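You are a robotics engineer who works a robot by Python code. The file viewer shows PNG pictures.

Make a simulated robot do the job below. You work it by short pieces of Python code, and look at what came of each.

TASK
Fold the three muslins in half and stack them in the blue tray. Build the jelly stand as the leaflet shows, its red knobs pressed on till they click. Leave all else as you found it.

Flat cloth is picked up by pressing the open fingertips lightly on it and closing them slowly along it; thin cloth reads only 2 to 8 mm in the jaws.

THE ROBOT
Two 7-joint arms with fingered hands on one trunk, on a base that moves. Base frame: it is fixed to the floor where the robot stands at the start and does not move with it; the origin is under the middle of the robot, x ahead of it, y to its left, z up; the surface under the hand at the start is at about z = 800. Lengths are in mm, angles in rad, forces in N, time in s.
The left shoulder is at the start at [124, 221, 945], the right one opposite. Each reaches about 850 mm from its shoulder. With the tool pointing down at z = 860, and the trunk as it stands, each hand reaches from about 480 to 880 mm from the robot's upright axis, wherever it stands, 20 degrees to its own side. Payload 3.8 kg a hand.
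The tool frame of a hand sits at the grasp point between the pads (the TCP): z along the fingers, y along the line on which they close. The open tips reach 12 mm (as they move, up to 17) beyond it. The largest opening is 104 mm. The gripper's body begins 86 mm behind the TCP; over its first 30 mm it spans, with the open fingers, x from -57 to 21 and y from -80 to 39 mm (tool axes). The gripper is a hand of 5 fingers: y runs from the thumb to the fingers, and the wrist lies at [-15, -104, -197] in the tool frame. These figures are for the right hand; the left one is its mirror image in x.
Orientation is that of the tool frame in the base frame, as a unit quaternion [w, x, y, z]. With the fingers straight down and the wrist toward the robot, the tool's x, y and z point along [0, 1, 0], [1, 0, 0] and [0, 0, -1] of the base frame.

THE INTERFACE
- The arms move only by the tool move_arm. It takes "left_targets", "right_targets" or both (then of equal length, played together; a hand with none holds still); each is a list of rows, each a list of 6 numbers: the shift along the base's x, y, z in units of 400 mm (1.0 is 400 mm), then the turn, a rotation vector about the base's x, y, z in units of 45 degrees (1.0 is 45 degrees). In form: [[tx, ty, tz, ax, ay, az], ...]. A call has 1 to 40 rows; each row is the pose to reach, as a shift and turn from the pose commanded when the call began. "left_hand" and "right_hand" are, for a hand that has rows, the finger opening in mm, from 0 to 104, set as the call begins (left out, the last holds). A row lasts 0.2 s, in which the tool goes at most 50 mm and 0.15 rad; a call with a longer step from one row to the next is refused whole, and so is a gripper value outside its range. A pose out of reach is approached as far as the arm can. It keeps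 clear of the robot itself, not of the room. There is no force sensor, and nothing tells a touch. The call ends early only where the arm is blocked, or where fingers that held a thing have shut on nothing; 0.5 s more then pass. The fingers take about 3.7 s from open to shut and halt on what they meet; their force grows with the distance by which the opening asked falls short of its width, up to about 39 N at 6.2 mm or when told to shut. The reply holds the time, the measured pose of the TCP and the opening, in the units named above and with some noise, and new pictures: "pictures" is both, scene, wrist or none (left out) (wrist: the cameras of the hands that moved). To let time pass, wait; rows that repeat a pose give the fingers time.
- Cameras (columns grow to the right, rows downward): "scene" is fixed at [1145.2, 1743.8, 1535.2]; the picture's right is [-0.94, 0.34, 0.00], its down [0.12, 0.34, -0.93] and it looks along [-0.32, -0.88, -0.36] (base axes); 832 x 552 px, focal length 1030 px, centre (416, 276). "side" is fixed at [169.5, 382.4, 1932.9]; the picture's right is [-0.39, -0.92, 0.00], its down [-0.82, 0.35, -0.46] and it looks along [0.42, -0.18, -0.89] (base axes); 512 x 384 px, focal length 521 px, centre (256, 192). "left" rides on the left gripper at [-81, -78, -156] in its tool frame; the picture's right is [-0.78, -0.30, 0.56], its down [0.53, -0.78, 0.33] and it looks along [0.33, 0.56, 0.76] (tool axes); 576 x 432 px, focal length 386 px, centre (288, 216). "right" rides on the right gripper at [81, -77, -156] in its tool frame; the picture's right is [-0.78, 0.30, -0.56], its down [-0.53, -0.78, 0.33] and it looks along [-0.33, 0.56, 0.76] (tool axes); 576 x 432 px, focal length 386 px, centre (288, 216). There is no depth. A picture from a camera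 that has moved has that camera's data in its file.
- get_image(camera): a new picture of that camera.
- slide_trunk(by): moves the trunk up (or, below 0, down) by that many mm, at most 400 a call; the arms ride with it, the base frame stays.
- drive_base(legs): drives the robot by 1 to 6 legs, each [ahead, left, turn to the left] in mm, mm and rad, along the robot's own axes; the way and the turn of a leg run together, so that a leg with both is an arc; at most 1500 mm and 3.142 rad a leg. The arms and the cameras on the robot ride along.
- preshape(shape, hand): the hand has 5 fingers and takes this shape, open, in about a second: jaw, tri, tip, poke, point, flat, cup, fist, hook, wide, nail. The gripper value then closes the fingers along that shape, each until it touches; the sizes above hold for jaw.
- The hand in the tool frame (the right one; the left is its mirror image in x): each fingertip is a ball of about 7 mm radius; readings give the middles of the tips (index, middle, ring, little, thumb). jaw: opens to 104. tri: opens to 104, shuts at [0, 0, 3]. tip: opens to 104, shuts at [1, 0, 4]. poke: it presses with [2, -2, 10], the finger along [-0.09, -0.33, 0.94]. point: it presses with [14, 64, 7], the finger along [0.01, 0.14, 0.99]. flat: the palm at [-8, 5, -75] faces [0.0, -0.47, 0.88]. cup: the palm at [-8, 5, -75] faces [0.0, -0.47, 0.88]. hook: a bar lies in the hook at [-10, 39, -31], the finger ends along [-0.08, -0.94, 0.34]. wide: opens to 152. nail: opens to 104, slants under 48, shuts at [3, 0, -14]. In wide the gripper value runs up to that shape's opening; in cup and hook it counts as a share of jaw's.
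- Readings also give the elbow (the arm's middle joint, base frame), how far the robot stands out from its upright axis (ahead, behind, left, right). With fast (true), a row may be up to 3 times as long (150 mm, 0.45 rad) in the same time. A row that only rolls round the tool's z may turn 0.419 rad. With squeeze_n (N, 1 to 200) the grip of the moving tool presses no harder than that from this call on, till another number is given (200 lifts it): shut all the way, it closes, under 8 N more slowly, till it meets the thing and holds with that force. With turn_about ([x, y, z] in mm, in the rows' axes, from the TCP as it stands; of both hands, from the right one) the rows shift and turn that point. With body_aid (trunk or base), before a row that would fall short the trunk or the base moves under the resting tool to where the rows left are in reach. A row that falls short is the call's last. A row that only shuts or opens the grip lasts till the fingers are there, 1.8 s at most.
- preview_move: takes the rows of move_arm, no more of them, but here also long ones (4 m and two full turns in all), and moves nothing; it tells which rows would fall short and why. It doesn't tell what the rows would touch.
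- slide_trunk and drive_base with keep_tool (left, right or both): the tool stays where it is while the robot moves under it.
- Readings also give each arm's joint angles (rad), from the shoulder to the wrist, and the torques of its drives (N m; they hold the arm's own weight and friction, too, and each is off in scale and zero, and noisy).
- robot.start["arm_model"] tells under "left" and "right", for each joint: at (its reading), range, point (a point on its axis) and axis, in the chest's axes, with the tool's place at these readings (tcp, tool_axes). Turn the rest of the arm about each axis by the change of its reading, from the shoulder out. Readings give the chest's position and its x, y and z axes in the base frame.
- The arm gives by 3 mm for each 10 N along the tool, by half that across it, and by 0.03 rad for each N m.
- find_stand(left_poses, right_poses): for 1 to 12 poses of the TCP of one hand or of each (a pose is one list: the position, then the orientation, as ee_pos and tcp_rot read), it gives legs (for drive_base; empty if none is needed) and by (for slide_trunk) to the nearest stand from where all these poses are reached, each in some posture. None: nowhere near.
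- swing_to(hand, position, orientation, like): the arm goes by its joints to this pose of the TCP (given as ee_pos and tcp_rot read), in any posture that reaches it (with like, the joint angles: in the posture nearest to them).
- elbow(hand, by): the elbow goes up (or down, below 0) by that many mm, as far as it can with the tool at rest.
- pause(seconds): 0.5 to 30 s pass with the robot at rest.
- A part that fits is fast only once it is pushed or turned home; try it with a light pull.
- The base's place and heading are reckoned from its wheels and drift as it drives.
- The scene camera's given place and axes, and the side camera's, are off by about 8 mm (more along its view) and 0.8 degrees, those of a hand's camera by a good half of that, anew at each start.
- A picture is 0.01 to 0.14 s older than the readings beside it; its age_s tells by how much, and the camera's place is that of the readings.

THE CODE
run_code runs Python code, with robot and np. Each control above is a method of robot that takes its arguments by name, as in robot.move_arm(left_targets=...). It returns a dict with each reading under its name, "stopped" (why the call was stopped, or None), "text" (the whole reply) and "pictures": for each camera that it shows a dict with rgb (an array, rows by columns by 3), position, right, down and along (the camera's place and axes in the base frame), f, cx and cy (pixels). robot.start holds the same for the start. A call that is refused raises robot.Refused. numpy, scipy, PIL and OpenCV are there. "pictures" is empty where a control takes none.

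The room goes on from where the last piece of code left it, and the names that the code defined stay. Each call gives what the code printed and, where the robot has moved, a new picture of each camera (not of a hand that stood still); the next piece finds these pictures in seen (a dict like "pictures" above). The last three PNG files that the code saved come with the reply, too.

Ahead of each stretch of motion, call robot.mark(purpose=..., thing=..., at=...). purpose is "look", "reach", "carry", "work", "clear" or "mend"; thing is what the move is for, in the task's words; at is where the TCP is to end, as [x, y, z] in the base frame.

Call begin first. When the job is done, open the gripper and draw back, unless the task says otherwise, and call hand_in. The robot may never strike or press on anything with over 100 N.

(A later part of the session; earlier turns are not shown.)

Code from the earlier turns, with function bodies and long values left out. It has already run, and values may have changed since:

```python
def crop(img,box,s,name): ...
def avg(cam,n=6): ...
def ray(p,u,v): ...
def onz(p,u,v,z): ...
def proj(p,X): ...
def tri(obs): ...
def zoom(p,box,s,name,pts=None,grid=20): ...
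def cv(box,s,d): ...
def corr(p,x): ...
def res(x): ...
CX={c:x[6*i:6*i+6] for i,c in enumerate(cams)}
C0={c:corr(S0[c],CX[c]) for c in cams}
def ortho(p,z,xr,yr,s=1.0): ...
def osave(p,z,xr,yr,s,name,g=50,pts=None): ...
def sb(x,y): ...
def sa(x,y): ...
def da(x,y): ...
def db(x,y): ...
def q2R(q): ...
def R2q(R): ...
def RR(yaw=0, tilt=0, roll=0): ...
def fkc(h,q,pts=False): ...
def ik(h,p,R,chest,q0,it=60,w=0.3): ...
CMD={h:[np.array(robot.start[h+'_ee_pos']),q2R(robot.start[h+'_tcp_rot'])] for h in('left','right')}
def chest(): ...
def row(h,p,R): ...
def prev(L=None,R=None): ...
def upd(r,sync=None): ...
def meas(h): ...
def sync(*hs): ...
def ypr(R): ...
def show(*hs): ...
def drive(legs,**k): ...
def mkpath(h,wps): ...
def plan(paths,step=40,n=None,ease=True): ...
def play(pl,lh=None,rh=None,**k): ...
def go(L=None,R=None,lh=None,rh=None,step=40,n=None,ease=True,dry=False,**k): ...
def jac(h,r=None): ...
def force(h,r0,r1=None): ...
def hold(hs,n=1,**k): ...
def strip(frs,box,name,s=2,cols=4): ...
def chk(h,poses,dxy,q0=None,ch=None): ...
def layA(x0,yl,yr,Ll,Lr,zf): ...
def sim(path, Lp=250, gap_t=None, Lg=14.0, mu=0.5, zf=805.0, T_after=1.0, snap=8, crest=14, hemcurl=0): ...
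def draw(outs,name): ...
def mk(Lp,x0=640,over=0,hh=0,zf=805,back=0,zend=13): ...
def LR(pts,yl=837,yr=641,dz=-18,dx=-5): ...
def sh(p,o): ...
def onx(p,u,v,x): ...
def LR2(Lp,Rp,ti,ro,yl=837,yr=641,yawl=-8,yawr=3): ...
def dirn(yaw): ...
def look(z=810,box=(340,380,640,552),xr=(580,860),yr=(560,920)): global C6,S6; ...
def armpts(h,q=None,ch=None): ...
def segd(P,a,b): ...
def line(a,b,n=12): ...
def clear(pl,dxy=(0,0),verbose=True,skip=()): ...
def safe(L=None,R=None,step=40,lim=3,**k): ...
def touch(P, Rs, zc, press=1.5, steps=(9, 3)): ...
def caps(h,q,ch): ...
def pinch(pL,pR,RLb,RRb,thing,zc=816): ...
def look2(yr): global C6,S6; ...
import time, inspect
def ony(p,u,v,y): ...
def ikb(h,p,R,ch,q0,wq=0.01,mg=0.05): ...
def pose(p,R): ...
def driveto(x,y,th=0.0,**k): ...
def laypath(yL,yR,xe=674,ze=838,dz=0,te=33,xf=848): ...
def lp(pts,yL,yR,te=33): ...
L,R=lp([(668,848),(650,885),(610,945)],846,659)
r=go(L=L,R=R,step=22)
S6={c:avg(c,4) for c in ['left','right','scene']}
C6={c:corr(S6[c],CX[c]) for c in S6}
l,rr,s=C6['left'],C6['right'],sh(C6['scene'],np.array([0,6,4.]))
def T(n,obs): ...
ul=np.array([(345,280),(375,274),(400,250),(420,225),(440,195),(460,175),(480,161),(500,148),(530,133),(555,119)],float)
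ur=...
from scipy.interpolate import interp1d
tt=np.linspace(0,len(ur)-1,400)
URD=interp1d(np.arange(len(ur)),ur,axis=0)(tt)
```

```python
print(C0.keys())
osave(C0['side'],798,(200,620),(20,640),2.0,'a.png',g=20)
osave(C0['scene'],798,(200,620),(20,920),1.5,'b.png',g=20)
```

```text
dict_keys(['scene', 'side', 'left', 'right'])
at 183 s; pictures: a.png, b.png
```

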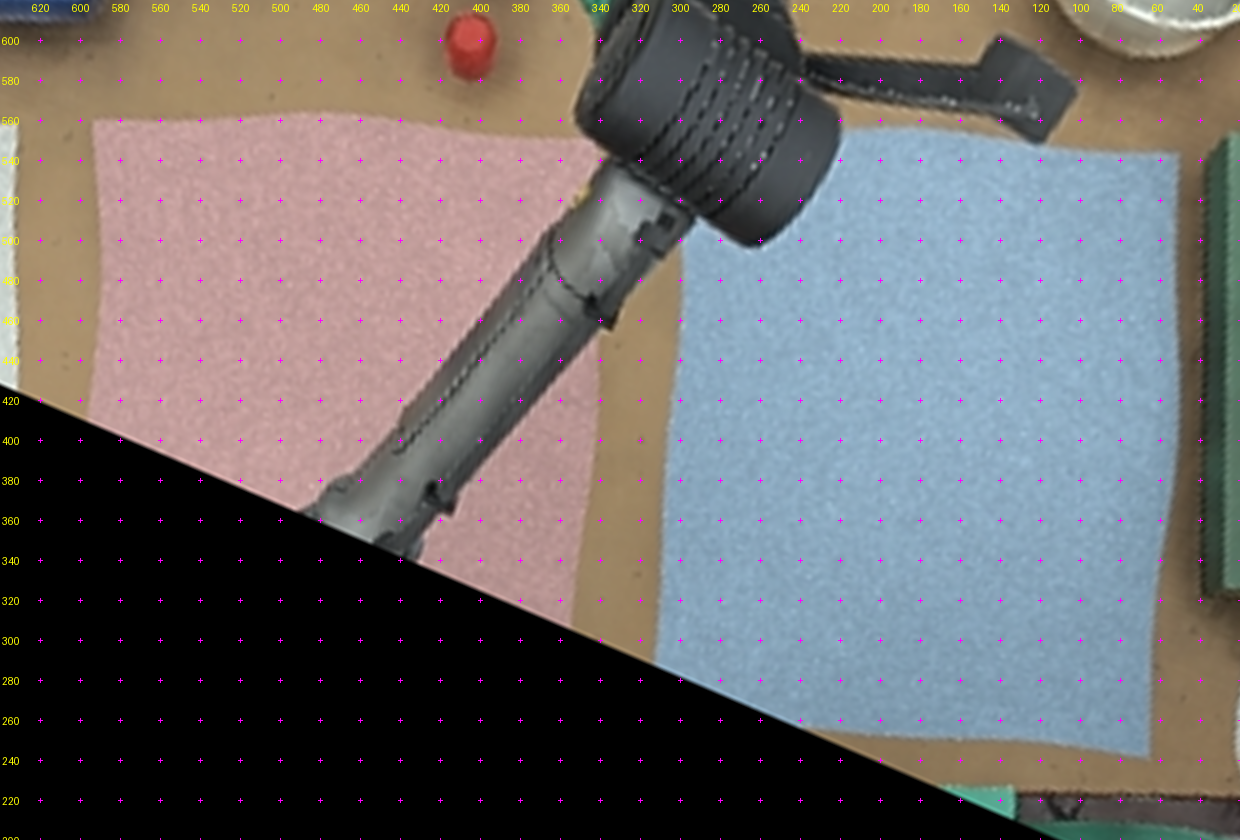

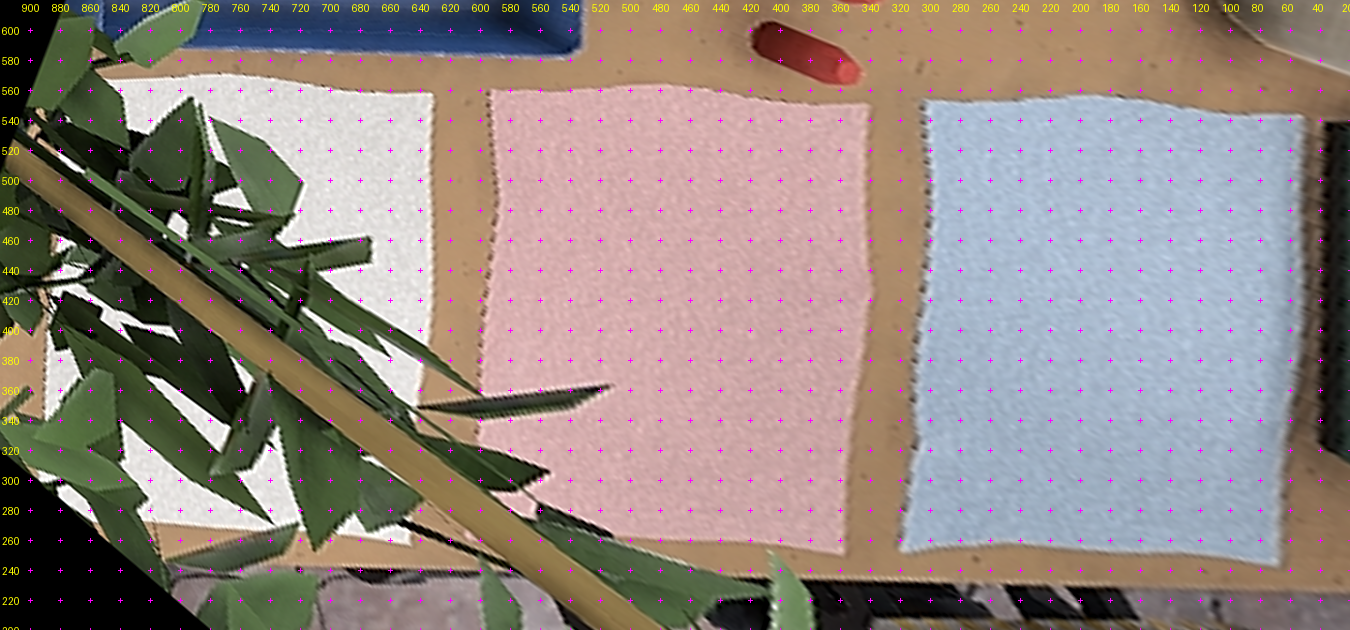

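```python
RLb=RR(-12,2,0.5); RRb=RR(5,2,-0.5)
L=[(np.array([668,843,880.]),RR(-12,5,.5)),(np.array([677,843,850.]),RLb),(np.array([677,843,824.]),RLb)]
R=[(np.array([655,659,880.]),RR(5,5,-.5)),(np.array([664,659,850.]),RRb),(np.array([664,659,824.]),RRb)]
robot.mark(purpose='mend',thing='blue muslin',at=[664,659,824])
if safe(L=L,R=R,step=22):
    r=go(L=L,R=R,step=22,lh=38,rh=38); show()
time.sleep(.5)
S6={c:avg(c,2) for c in ['left','right','scene']}
strip([S6['left'],S6['right']],(130,150,430,400),'a.png',s=2.6,cols=2)
zoom(S6['scene'],(420,380,600,552),5,'b.png',grid=20)
```

```text
clear {('right', 'leaflet'): (70, 'palm_o', 7), 'LR': (6, 'cam', 'cam', 7)} ikerr {'left': np.float64(0.0), 'right': np.float64(0.0)} {'left': array([ 1.18,  0.74, -0.82,  1.5 ,  0.86, -1.16,  0.35]), 'right': array([ 1.91,  0.17, -1.89,  1.27, -2.04,  1.  , -1.91])}
left [676.4 842.9 824. ] ypr [-12.2   1.7   0.5] gap 37.4 dev [-0.6 -0.1  0. ] q [1.175, 0.738, -0.815, 1.501, 0.86, -1.169, 0.342] tq [12.94, 2.36, 11.57, 4.27, -0.34, 0.48, 0.1] elbow [281.0, 1021.0, 953.9]
right [664.3 658.2 823.6] ypr [ 5.2  2.  -0.5] gap 37.6 dev [ 0.3 -0.8 -0.4] q [1.923, 0.171, -1.915, 1.269, -2.021, 0.983, -1.908] tq [16.51, 0.45, 6.68, -1.84, -0.66, -0.42, -0.2] elbow [367.9, 375.0, 1098.1]
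base [2.4, 620.6, -0.01] chest [40.4, 622.0, 1081.8] t 185.1
at 185 s; pictures: scene, right, left, side, a.png, b.png
```

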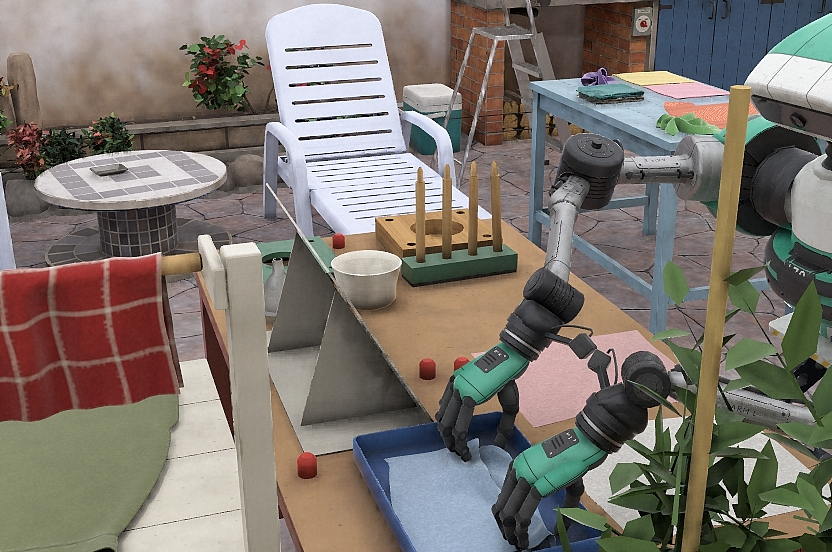

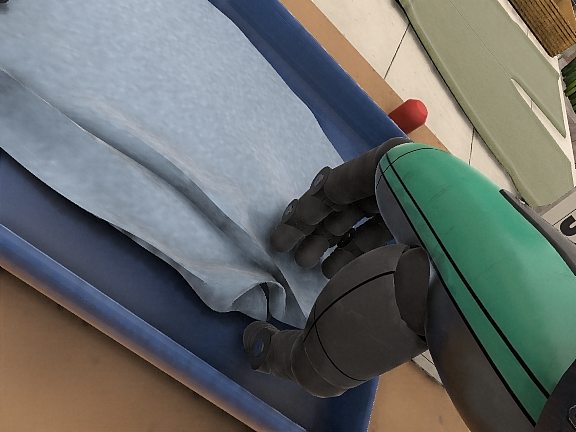

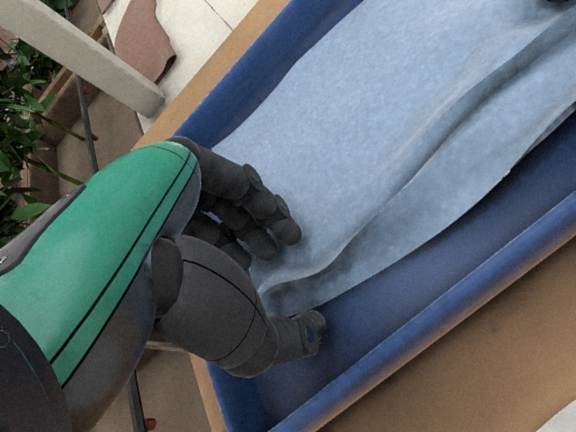

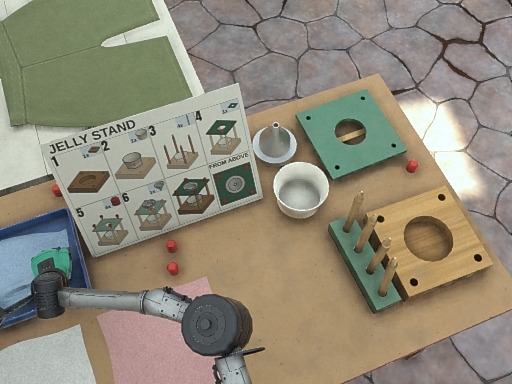

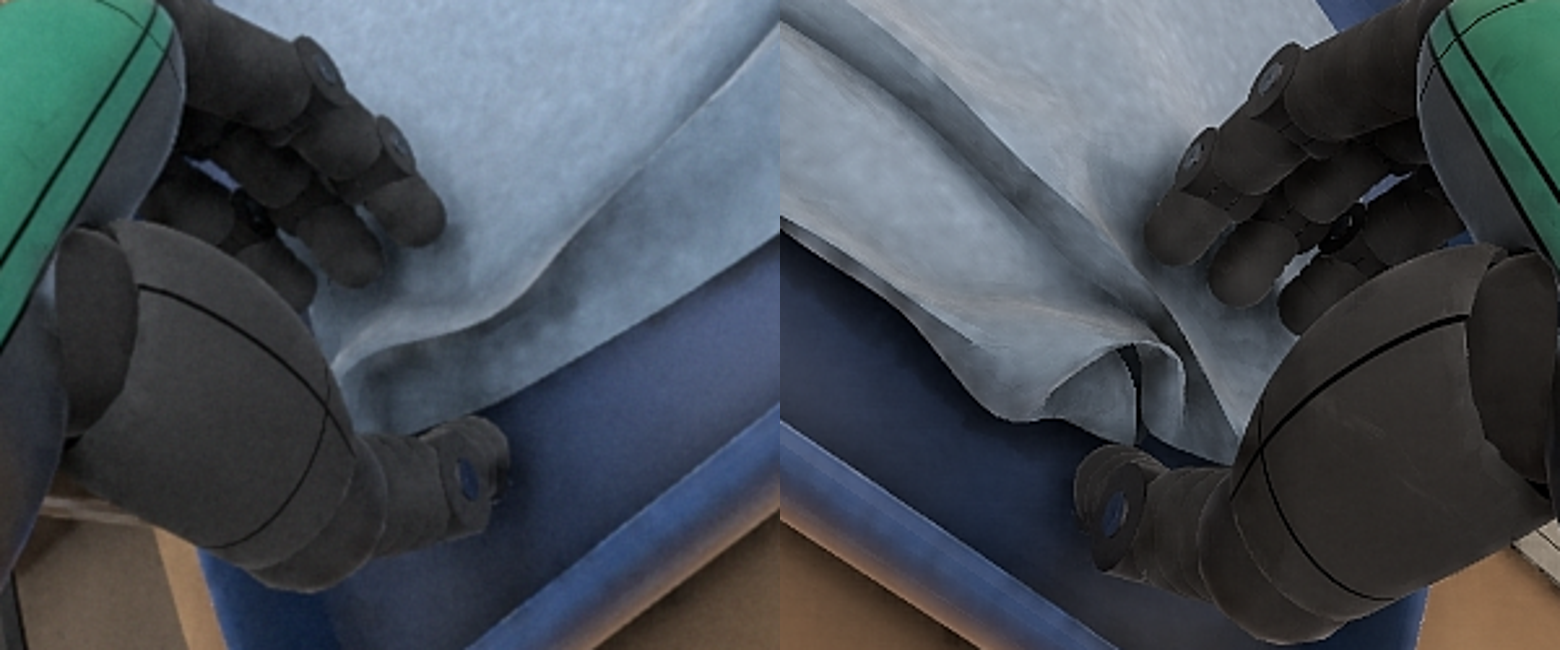

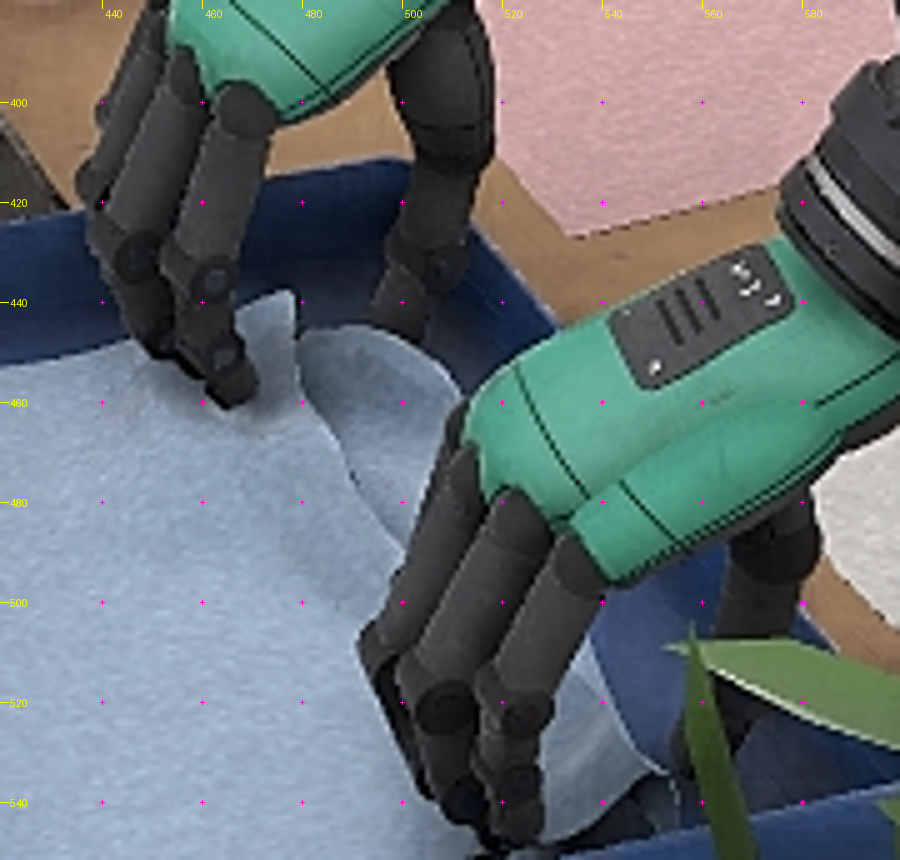

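```python
r=play({h:[(CMD[h][0]+[0,0,-2],CMD[h][1])] for h in('left','right')},lh=0,rh=0,squeeze_n=11)
r=hold(['left','right'],1) if r['left_finger_gap']>8 or r['right_finger_gap']>8 else r
print(r['left_fingertips'],r['right_fingertips']); show()
S6={c:avg(c,2) for c in ['left','right','scene']}
strip([S6['left'],S6['right']],(130,150,430,400),'a.png',s=2.6,cols=2)
```

```text
[[-6.8, 3.7, 3.5], [10.7, 3.2, 4.3], [27.3, 1.7, 1.9], [43.4, 4.0, -11.3], [-0.5, -13.2, 3.3]] [[6.4, 4.1, 4.8], [-11.0, 2.1, 4.7], [-27.3, 2.5, 0.3], [-43.4, 3.3, -12.1], [0.6, -11.6, 3.8]]
left [676.6 843.1 821.9] ypr [-12.1   1.9   0.5] gap 0.0 dev [-0.4  0.1 -0.1] q [1.171, 0.738, -0.817, 1.499, 0.859, -1.164, 0.342] tq [13.03, 1.96, 11.32, 3.9, -0.29, 0.45, 0.01] elbow [280.0, 1021.1, 953.1]
right [664.6 658.4 822.6] ypr [ 5.3  2.1 -0.6] gap 0.0 dev [ 0.6 -0.6  0.6] q [1.922, 0.169, -1.915, 1.267, -2.025, 0.981, -1.906] tq [16.65, 1.02, 6.66, -2.04, -0.53, -0.28, -0.25] elbow [368.0, 376.0, 1097.9]
base [2.4, 620.6, -0.01] chest [40.2, 622.0, 1081.8] t 186.8
at 187 s; pictures: scene, right, left, side, a.png
```

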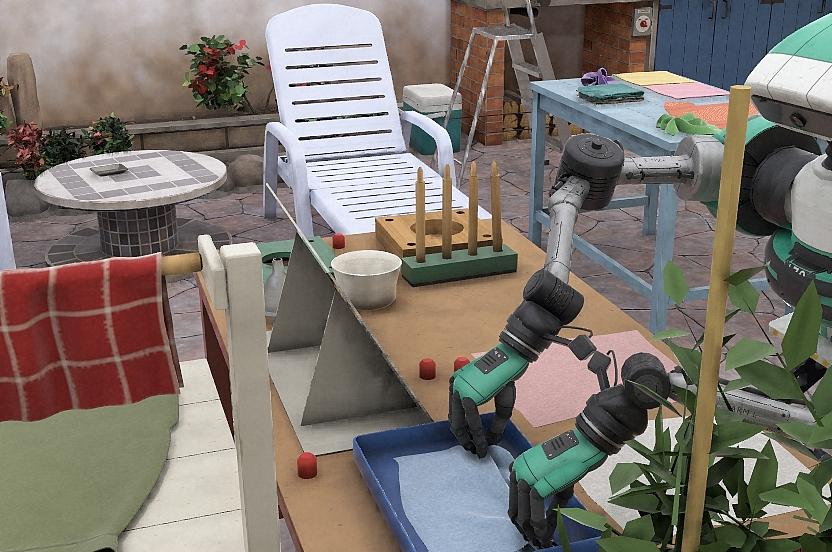

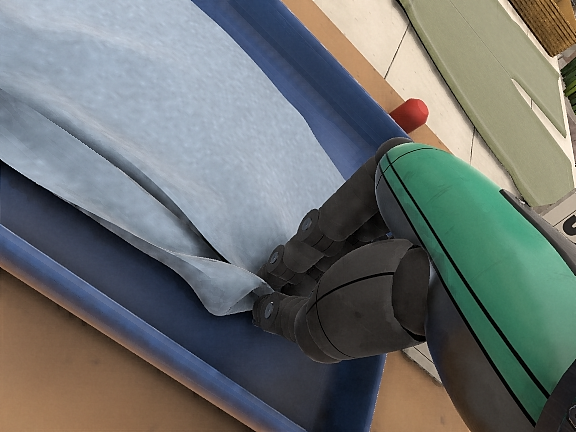

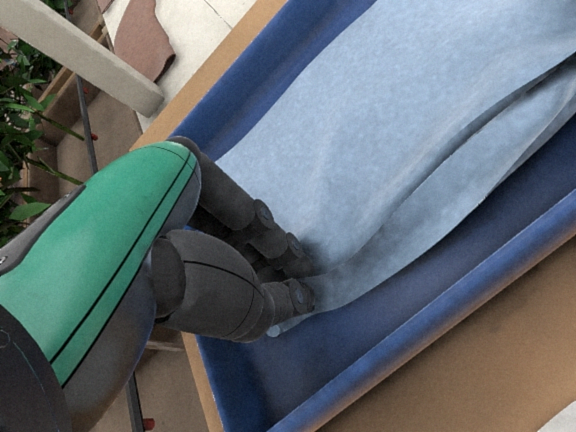

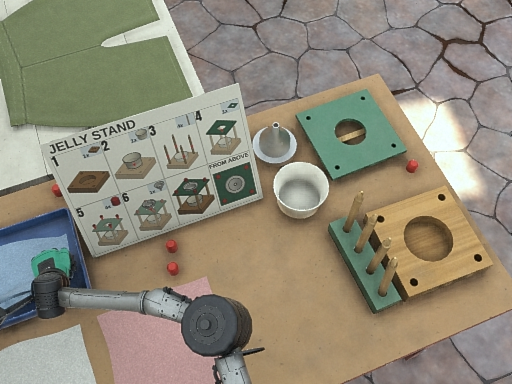

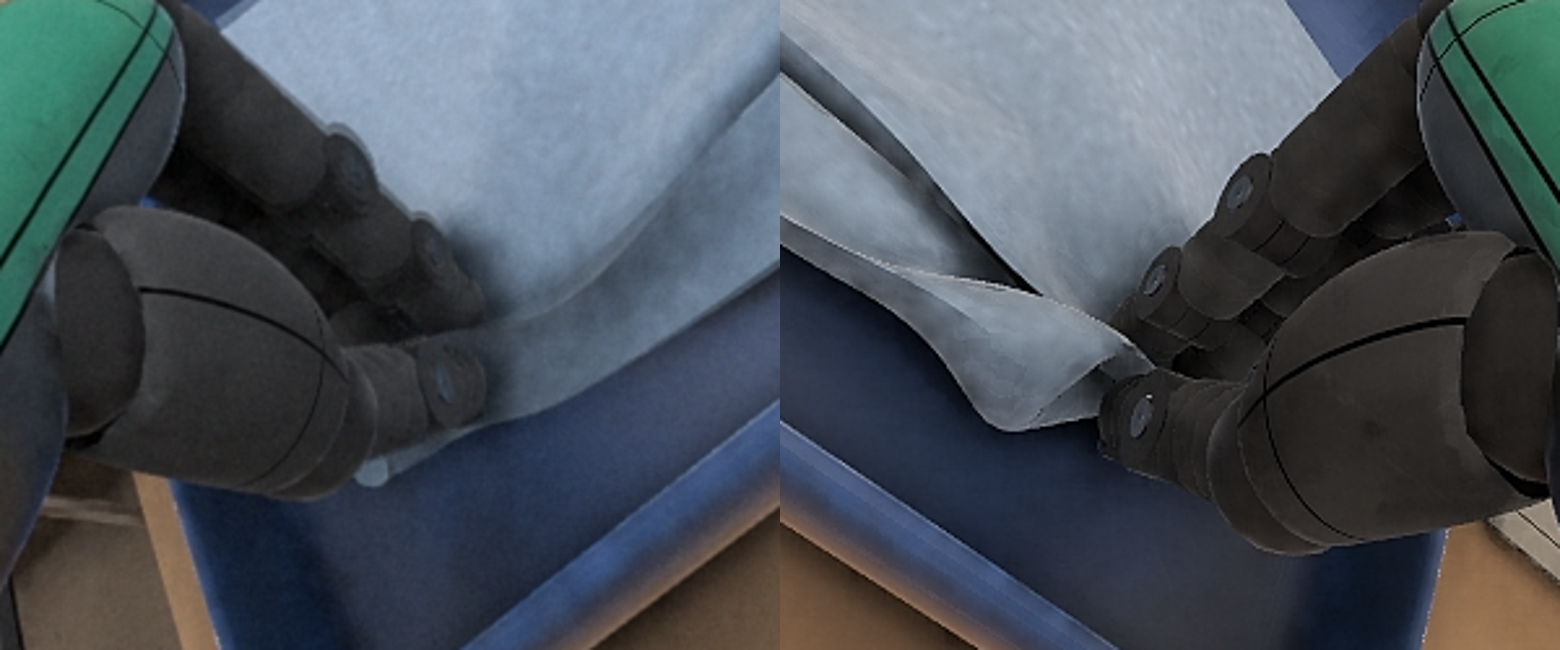

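```python
pts=[(674,845,4),(705,905,12),(750,985,22)]
L=[(np.array([x+4,845,z]),RR(-12,t,0.5)) for x,z,t in pts]; R=[(np.array([x-4,660,z]),RR(5,t,-0.5)) for x,z,t in pts]
robot.mark(purpose='mend',thing='blue muslin',at=[746,660,985])
if safe(L=L,R=R,step=22):
    r=go(L=L,R=R,step=22); show()
time.sleep(1.5)
S6={c:avg(c,2) for c in ['left','right','scene']}
C6={c:corr(S6[c],CX[c]) for c in S6}
zoom(S6['scene'],(360,330,540,552),5,'a.png',grid=20)
```

```text
clear {('right', 'leaflet'): (73, 'palm_o', 0), 'LR': (7, 'cam', 'cam', 0)} ikerr {'left': np.float64(0.0), 'right': np.float64(0.0)} {'left': array([ 1.38,  0.67, -0.73,  1.39,  0.83, -1.04,  0.28]), 'right': array([ 2.08,  0.14, -1.84,  1.14, -2.17,  0.93, -1.92])}
left [753.9 845.5 985.2] ypr [-12.1  21.9   0.4] gap 0.0 dev [-0.1  0.5  0.2] q [1.368, 0.658, -0.698, 1.389, 0.819, -1.051, 0.257] tq [14.56, 1.06, 10.61, 4.27, -0.25, 0.69, 0.0] elbow [312.1, 1004.1, 991.1]
right [746.6 659.5 985.1] ypr [ 5.4 22.2 -0.6] gap 0.0 dev [ 0.6 -0.5  0.1] q [2.089, 0.147, -1.852, 1.147, -2.166, 0.915, -1.915] tq [17.56, 1.37, 6.23, -2.59, -0.8, -0.51, -0.15] elbow [359.9, 382.9, 1147.9]
base [2.4, 620.6, -0.01] chest [40.3, 622.1, 1081.8] t 190.0
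at 191 s; pictures: scene, right, left, side, a.png
```

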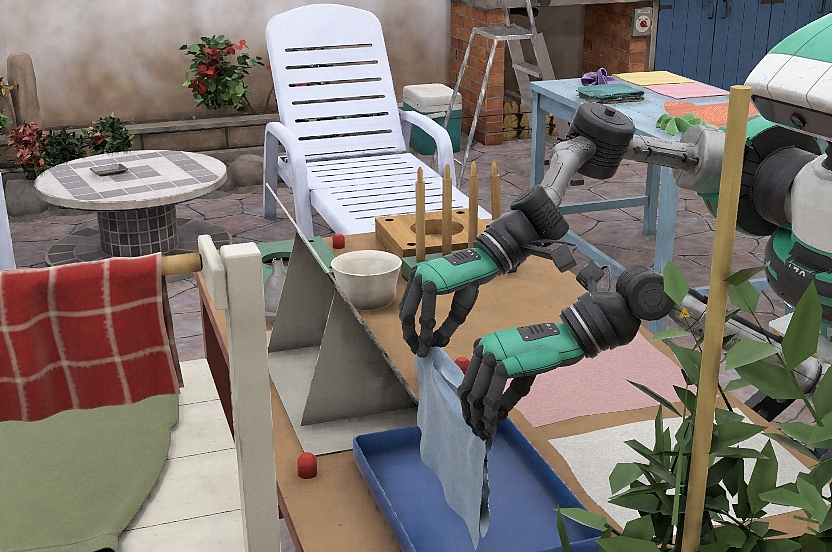

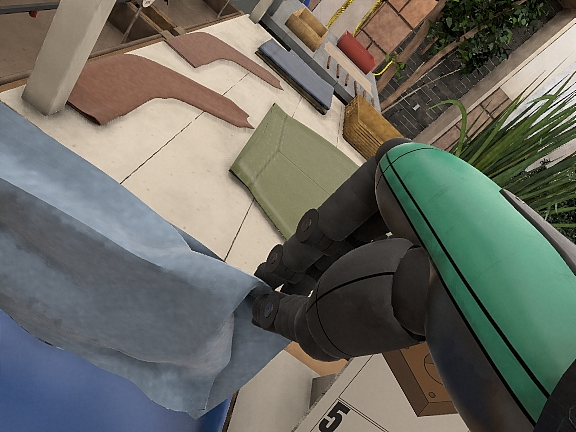

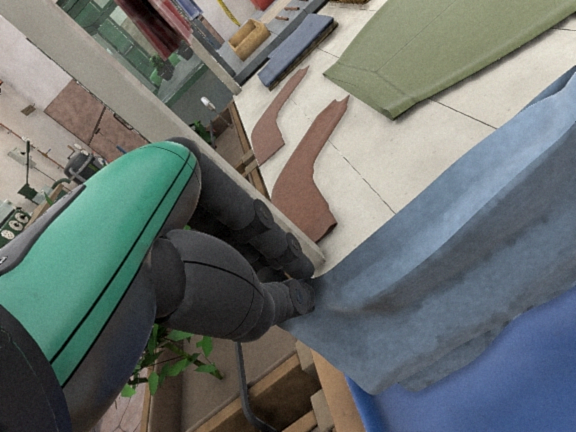

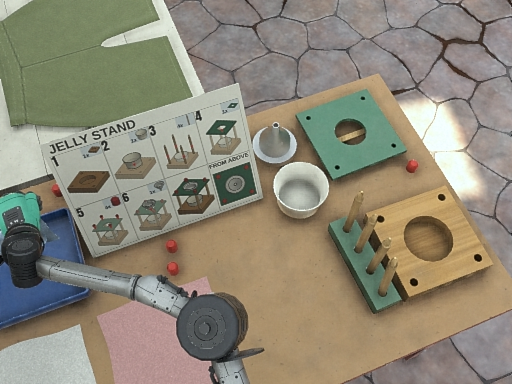

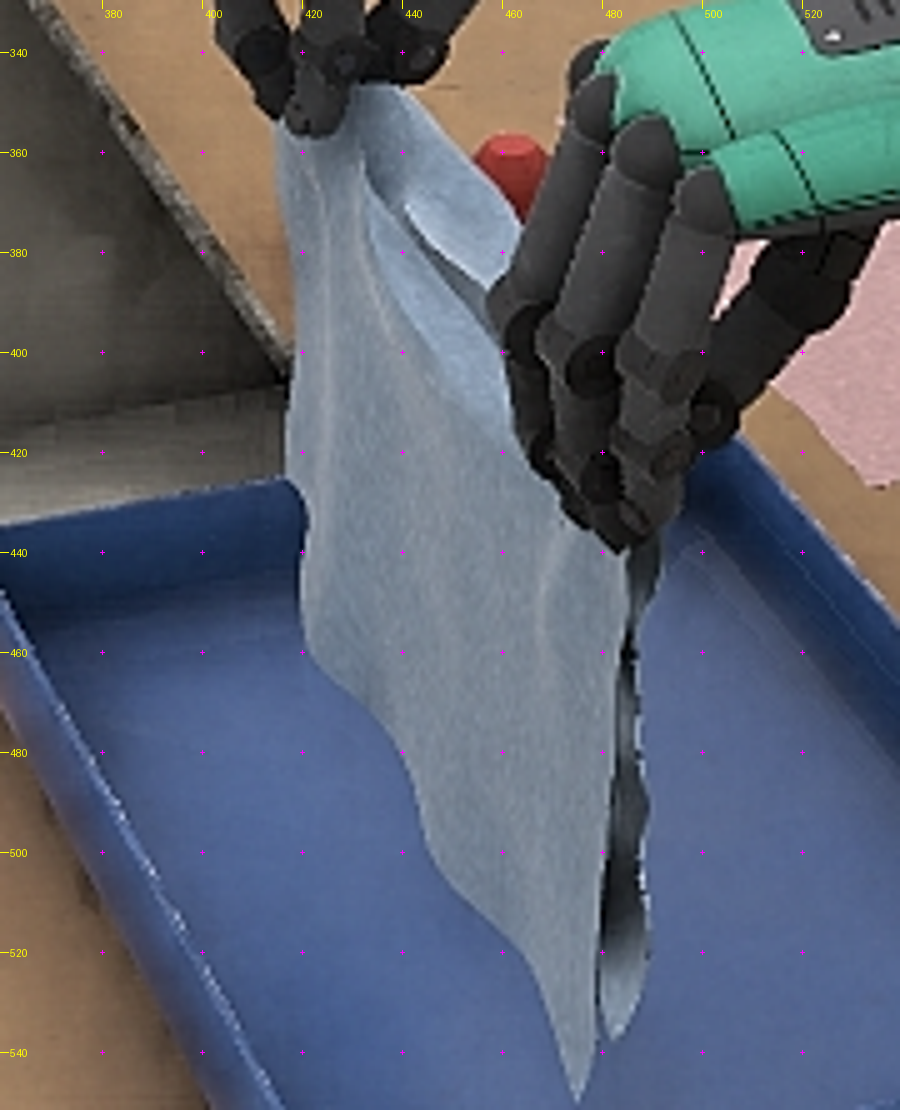

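```python
def lay(pts,yL,yR,dx=3):
    return [(np.array([x+dx,yL,z]),RR(-12,t,0.5)) for x,z,t in pts],[(np.array([x-dx,yR,z]),RR(5,t,-0.5)) for x,z,t in pts]
L,R=lay([(800,992,28),(845,985,33),(846,948,33),(812,902,33),(760,873,33),(710,853,33),(676,839,33)],846,661)
robot.mark(purpose='work',thing='blue muslin',at=[673,661,839])
if safe(L=L,R=R,step=20):
    r=go(L=L,R=R,step=20); show()
time.sleep(1)
look(z=811,box=(340,330,640,552),xr=(600,860),yr=(580,920))
```

```text
clear {('right', 'leaflet'): (33, 'palm_o', 7), 'LR': (22, 'cam', 'cam', 0)} ikerr {'left': np.float64(0.0), 'right': np.float64(0.0)} {'left': array([ 0.7 ,  0.83, -0.52,  1.8 ,  0.4 , -0.65,  0.57]), 'right': array([ 1.99,  0.18, -2.16,  1.57, -2.8 ,  1.07, -1.13])}
left [678.7 846.3 838.8] ypr [-11.8  33.    0.7] gap 0.0 dev [-0.3  0.3 -0.2] q [0.707, 0.834, -0.531, 1.806, 0.387, -0.649, 0.583] tq [10.61, 3.25, 10.78, 4.78, -0.34, 0.61, -0.06] elbow [199.9, 1048.1, 898.9]
right [673.1 659.1 839.6] ypr [ 5.2 33.4 -0.4] gap 0.0 dev [ 0.1 -1.9  0.6] q [1.899, 0.248, -2.044, 1.583, -2.871, 1.096, -1.236] tq [15.12, 0.95, 7.39, -1.49, -0.81, 0.27, -0.26] elbow [366.0, 352.0, 1086.9]
base [2.4, 620.6, -0.01] chest [40.3, 621.9, 1081.2] t 195.2
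at 195 s; pictures: scene, right, left, side, a.png, b.png, c.png
```

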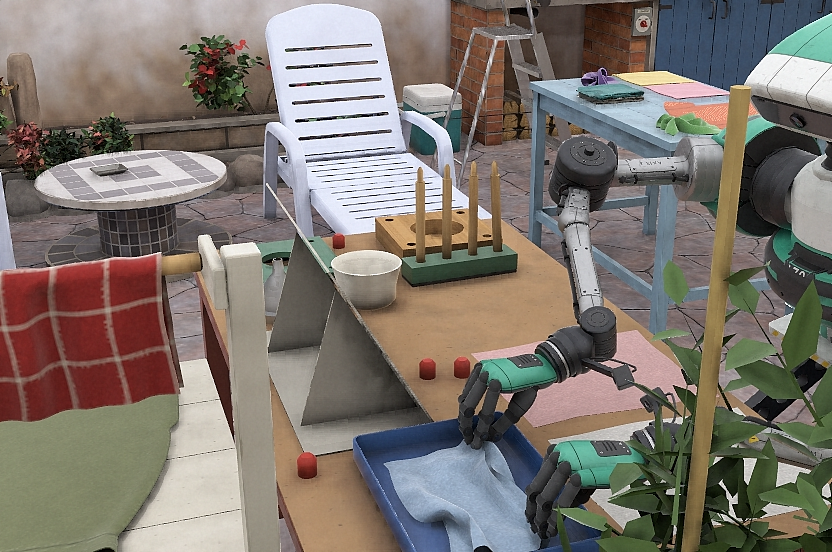

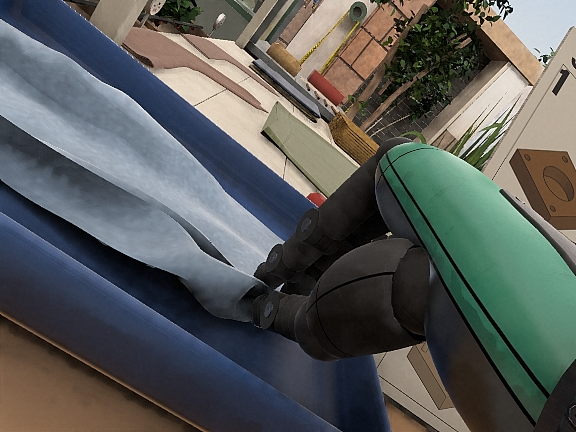

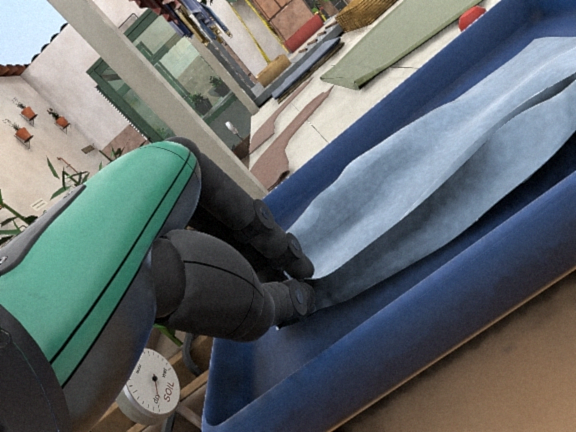

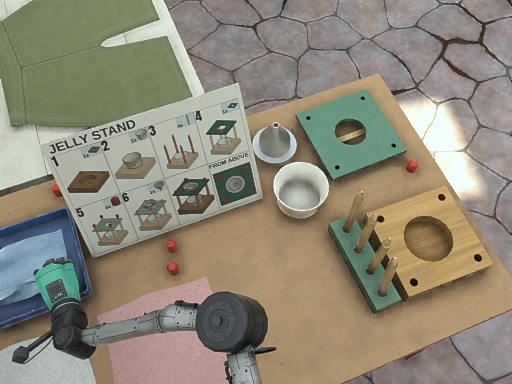

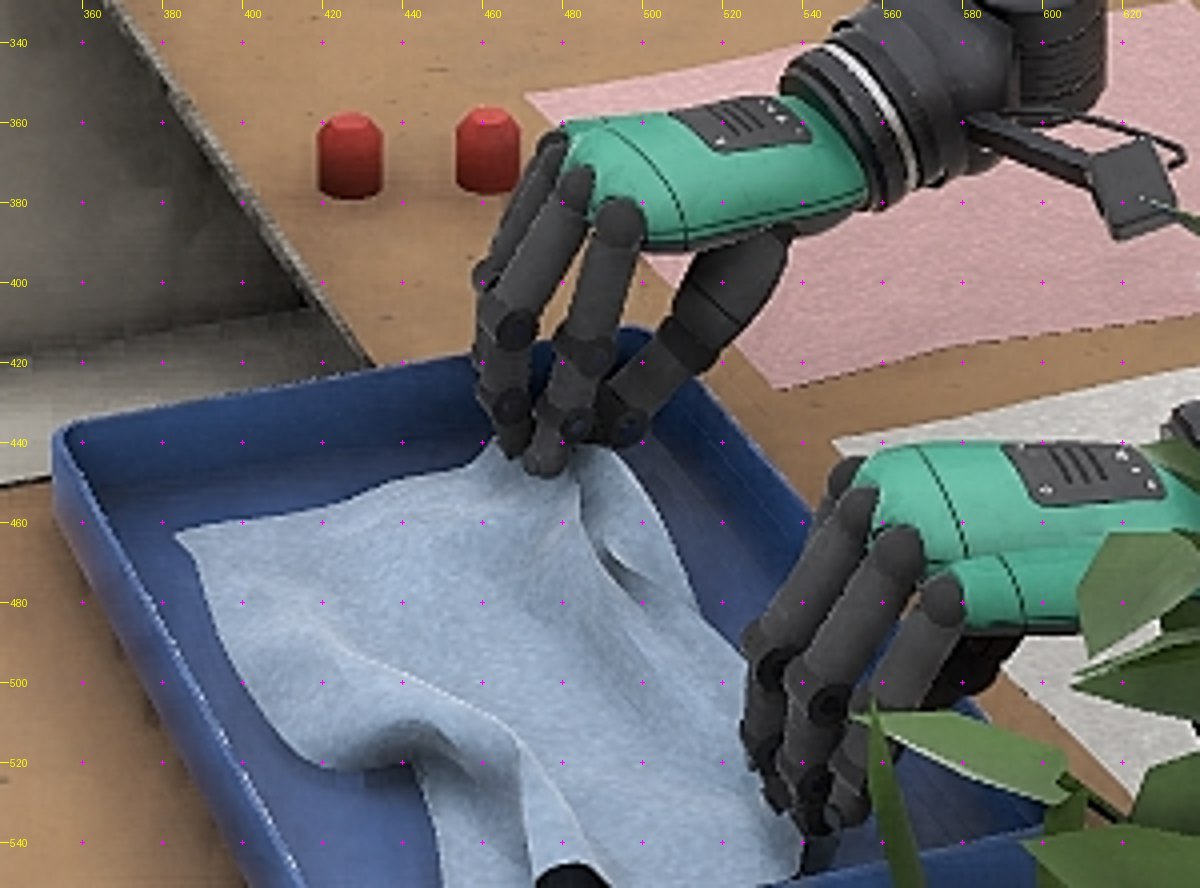

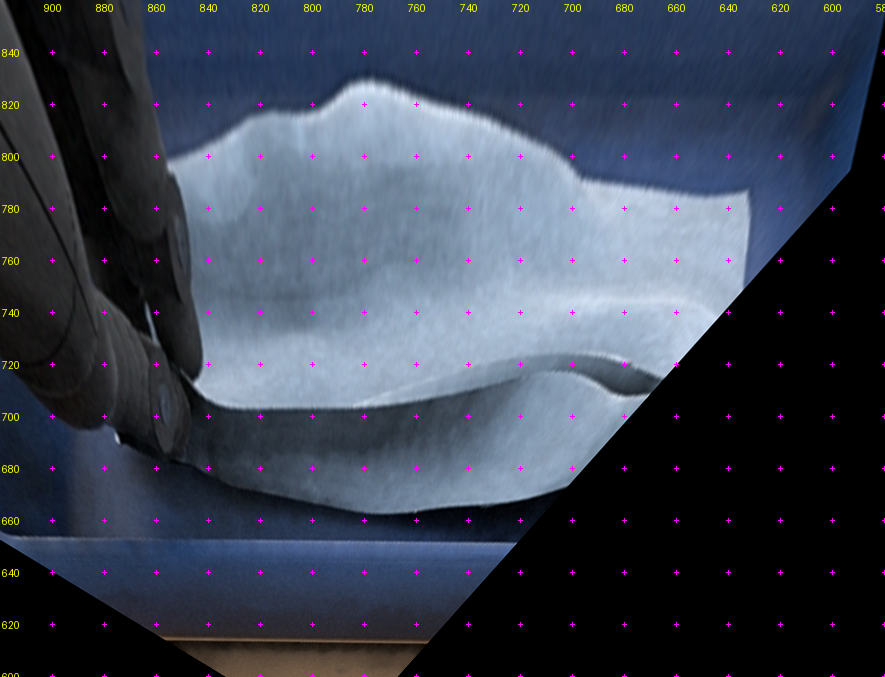

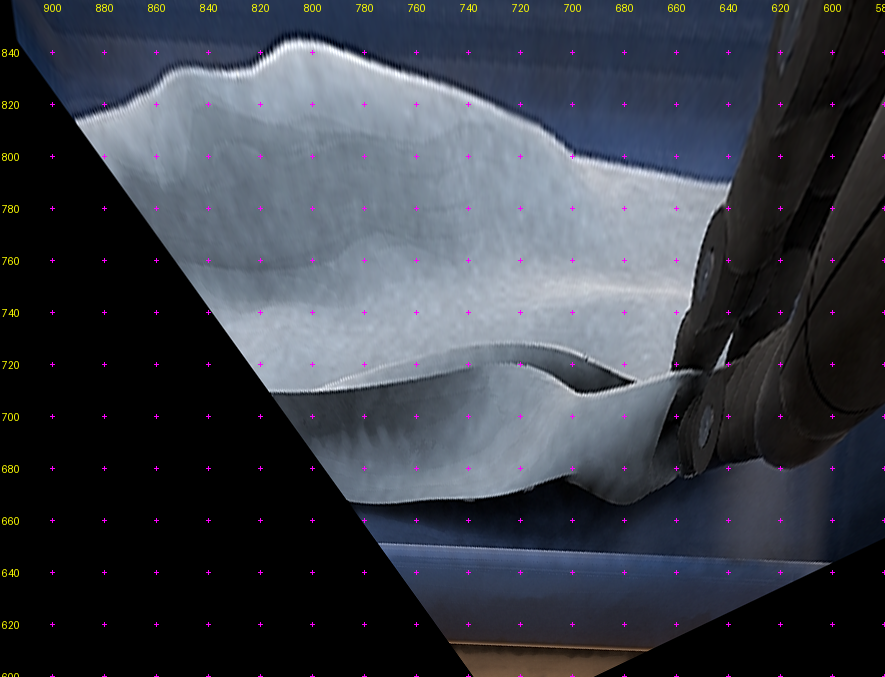

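```python
L,R=lay([(700,890,33),(750,965,33),(805,992,33),(846,985,33),(846,966,33)],846,661)
robot.mark(purpose='mend',thing='blue muslin',at=[673,661,839])
if safe(L=L,R=R,step=28):
    r=go(L=L,R=R,step=28); show()
time.sleep(1)
S6={c:avg(c,2) for c in ['scene']}
zoom(S6['scene'],(290,330,470,552),5,'a.png',grid=20)
```

```text
clear {('right', 'leaflet'): (38, 'palm_o', 10), 'LR': (28, 'cam', 'cam', 10)} ikerr {'left': np.float64(0.0), 'right': np.float64(0.0)} {'left': array([ 1.44,  0.44, -0.69,  0.91,  0.82, -0.65,  0.02]), 'right': array([ 1.9 , -0.17, -1.95,  0.45, -2.2 ,  0.56, -2.02])}
left [848.6 845.5 966.4] ypr [-12.2  32.8   0.5] gap 0.0 dev [-0.4 -0.5  0.4] q [1.435, 0.435, -0.679, 0.915, 0.813, -0.66, 0.007] tq [16.15, 1.01, 7.71, 5.71, -0.06, 0.72, 0.02] elbow [345.0, 945.9, 996.0]
right [842.8 660.2 966.3] ypr [ 5.  33.  -0.5] gap 0.0 dev [-0.2 -0.8  0.3] q [1.859, -0.143, -1.765, 0.476, -2.356, 0.593, -2.051] tq [18.62, 0.66, 3.08, -1.65, -0.54, -0.62, -0.18] elbow [362.0, 467.9, 1083.0]
base [2.4, 620.6, -0.01] chest [40.3, 622.0, 1081.6] t 198.0
at 199 s; pictures: scene, right, left, side, a.png
```

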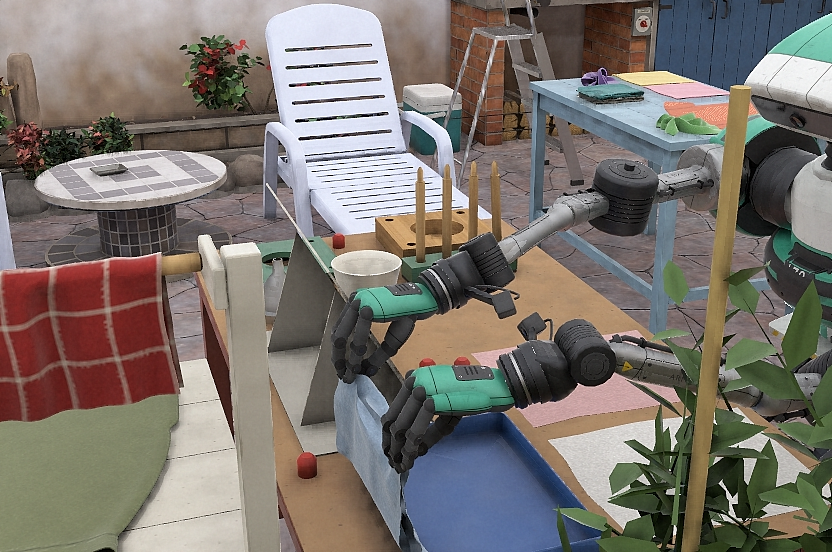

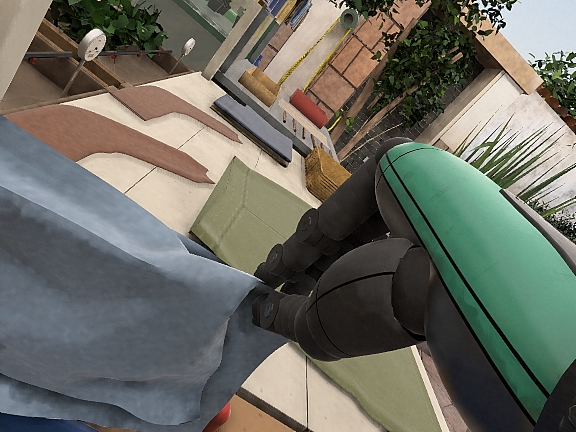

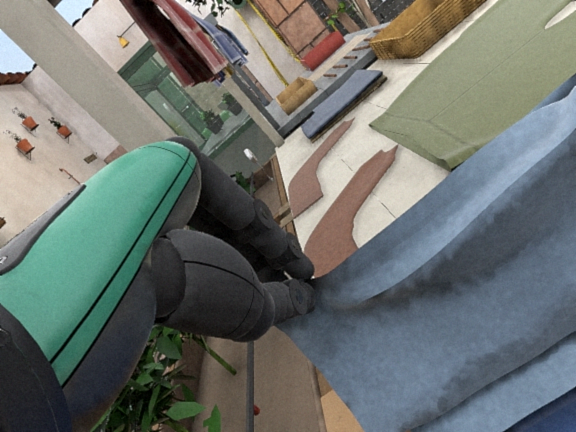

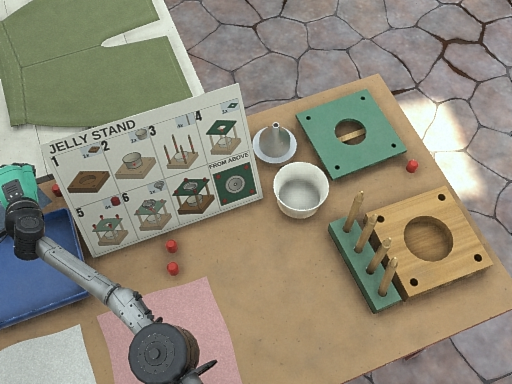

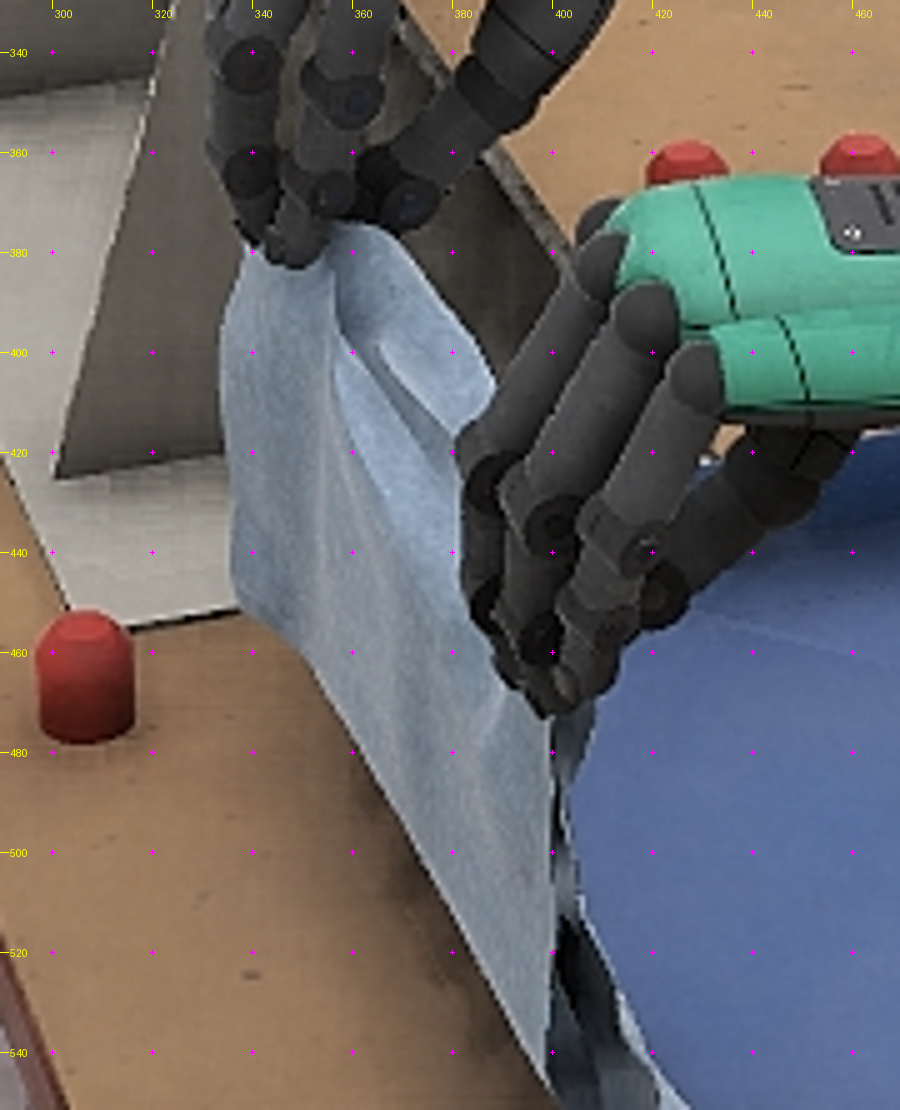

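```python
L,R=lay([(847,1015,34)],846,661,dx=5)
if safe(L=L,R=R,step=25):
    r=go(L=L,R=R,step=25); show()
time.sleep(1.5)
S6={c:avg(c,2) for c in ['scene']}
zoom(S6['scene'],(290,300,470,552),4.5,'a.png',grid=20)
```

```text
clear {('right', 'leaflet'): (42, 'palm_o', 0), 'LR': (28, 'cam', 'cam', 0)} ikerr {'left': np.float64(0.0), 'right': np.float64(0.0)} {'left': array([ 1.52,  0.42, -0.67,  0.88,  0.82, -0.71, -0.  ]), 'right': array([ 1.94, -0.15, -1.78,  0.48, -2.25,  0.62, -2.12])}
left [ 851.4  845.6 1014.9] ypr [-12.2  33.7   0.5] gap 0.0 dev [-0.6 -0.4 -0.1] q [1.52, 0.417, -0.661, 0.887, 0.824, -0.717, -0.01] tq [16.94, 0.39, 7.46, 5.61, 0.05, 0.81, -0.01] elbow [352.2, 942.0, 1017.9]
right [ 841.8  659.6 1015. ] ypr [ 5.  34.1 -0.4] gap 0.0 dev [-0.2 -1.4  0. ] q [1.932, -0.129, -1.733, 0.499, -2.299, 0.635, -2.119] tq [18.68, 1.37, 2.98, -1.5, -0.59, -0.69, -0.18] elbow [361.0, 464.1, 1105.1]
base [2.4, 620.6, -0.01] chest [40.5, 622.0, 1081.5] t 199.7
at 201 s; pictures: scene, right, left, side, a.png
```

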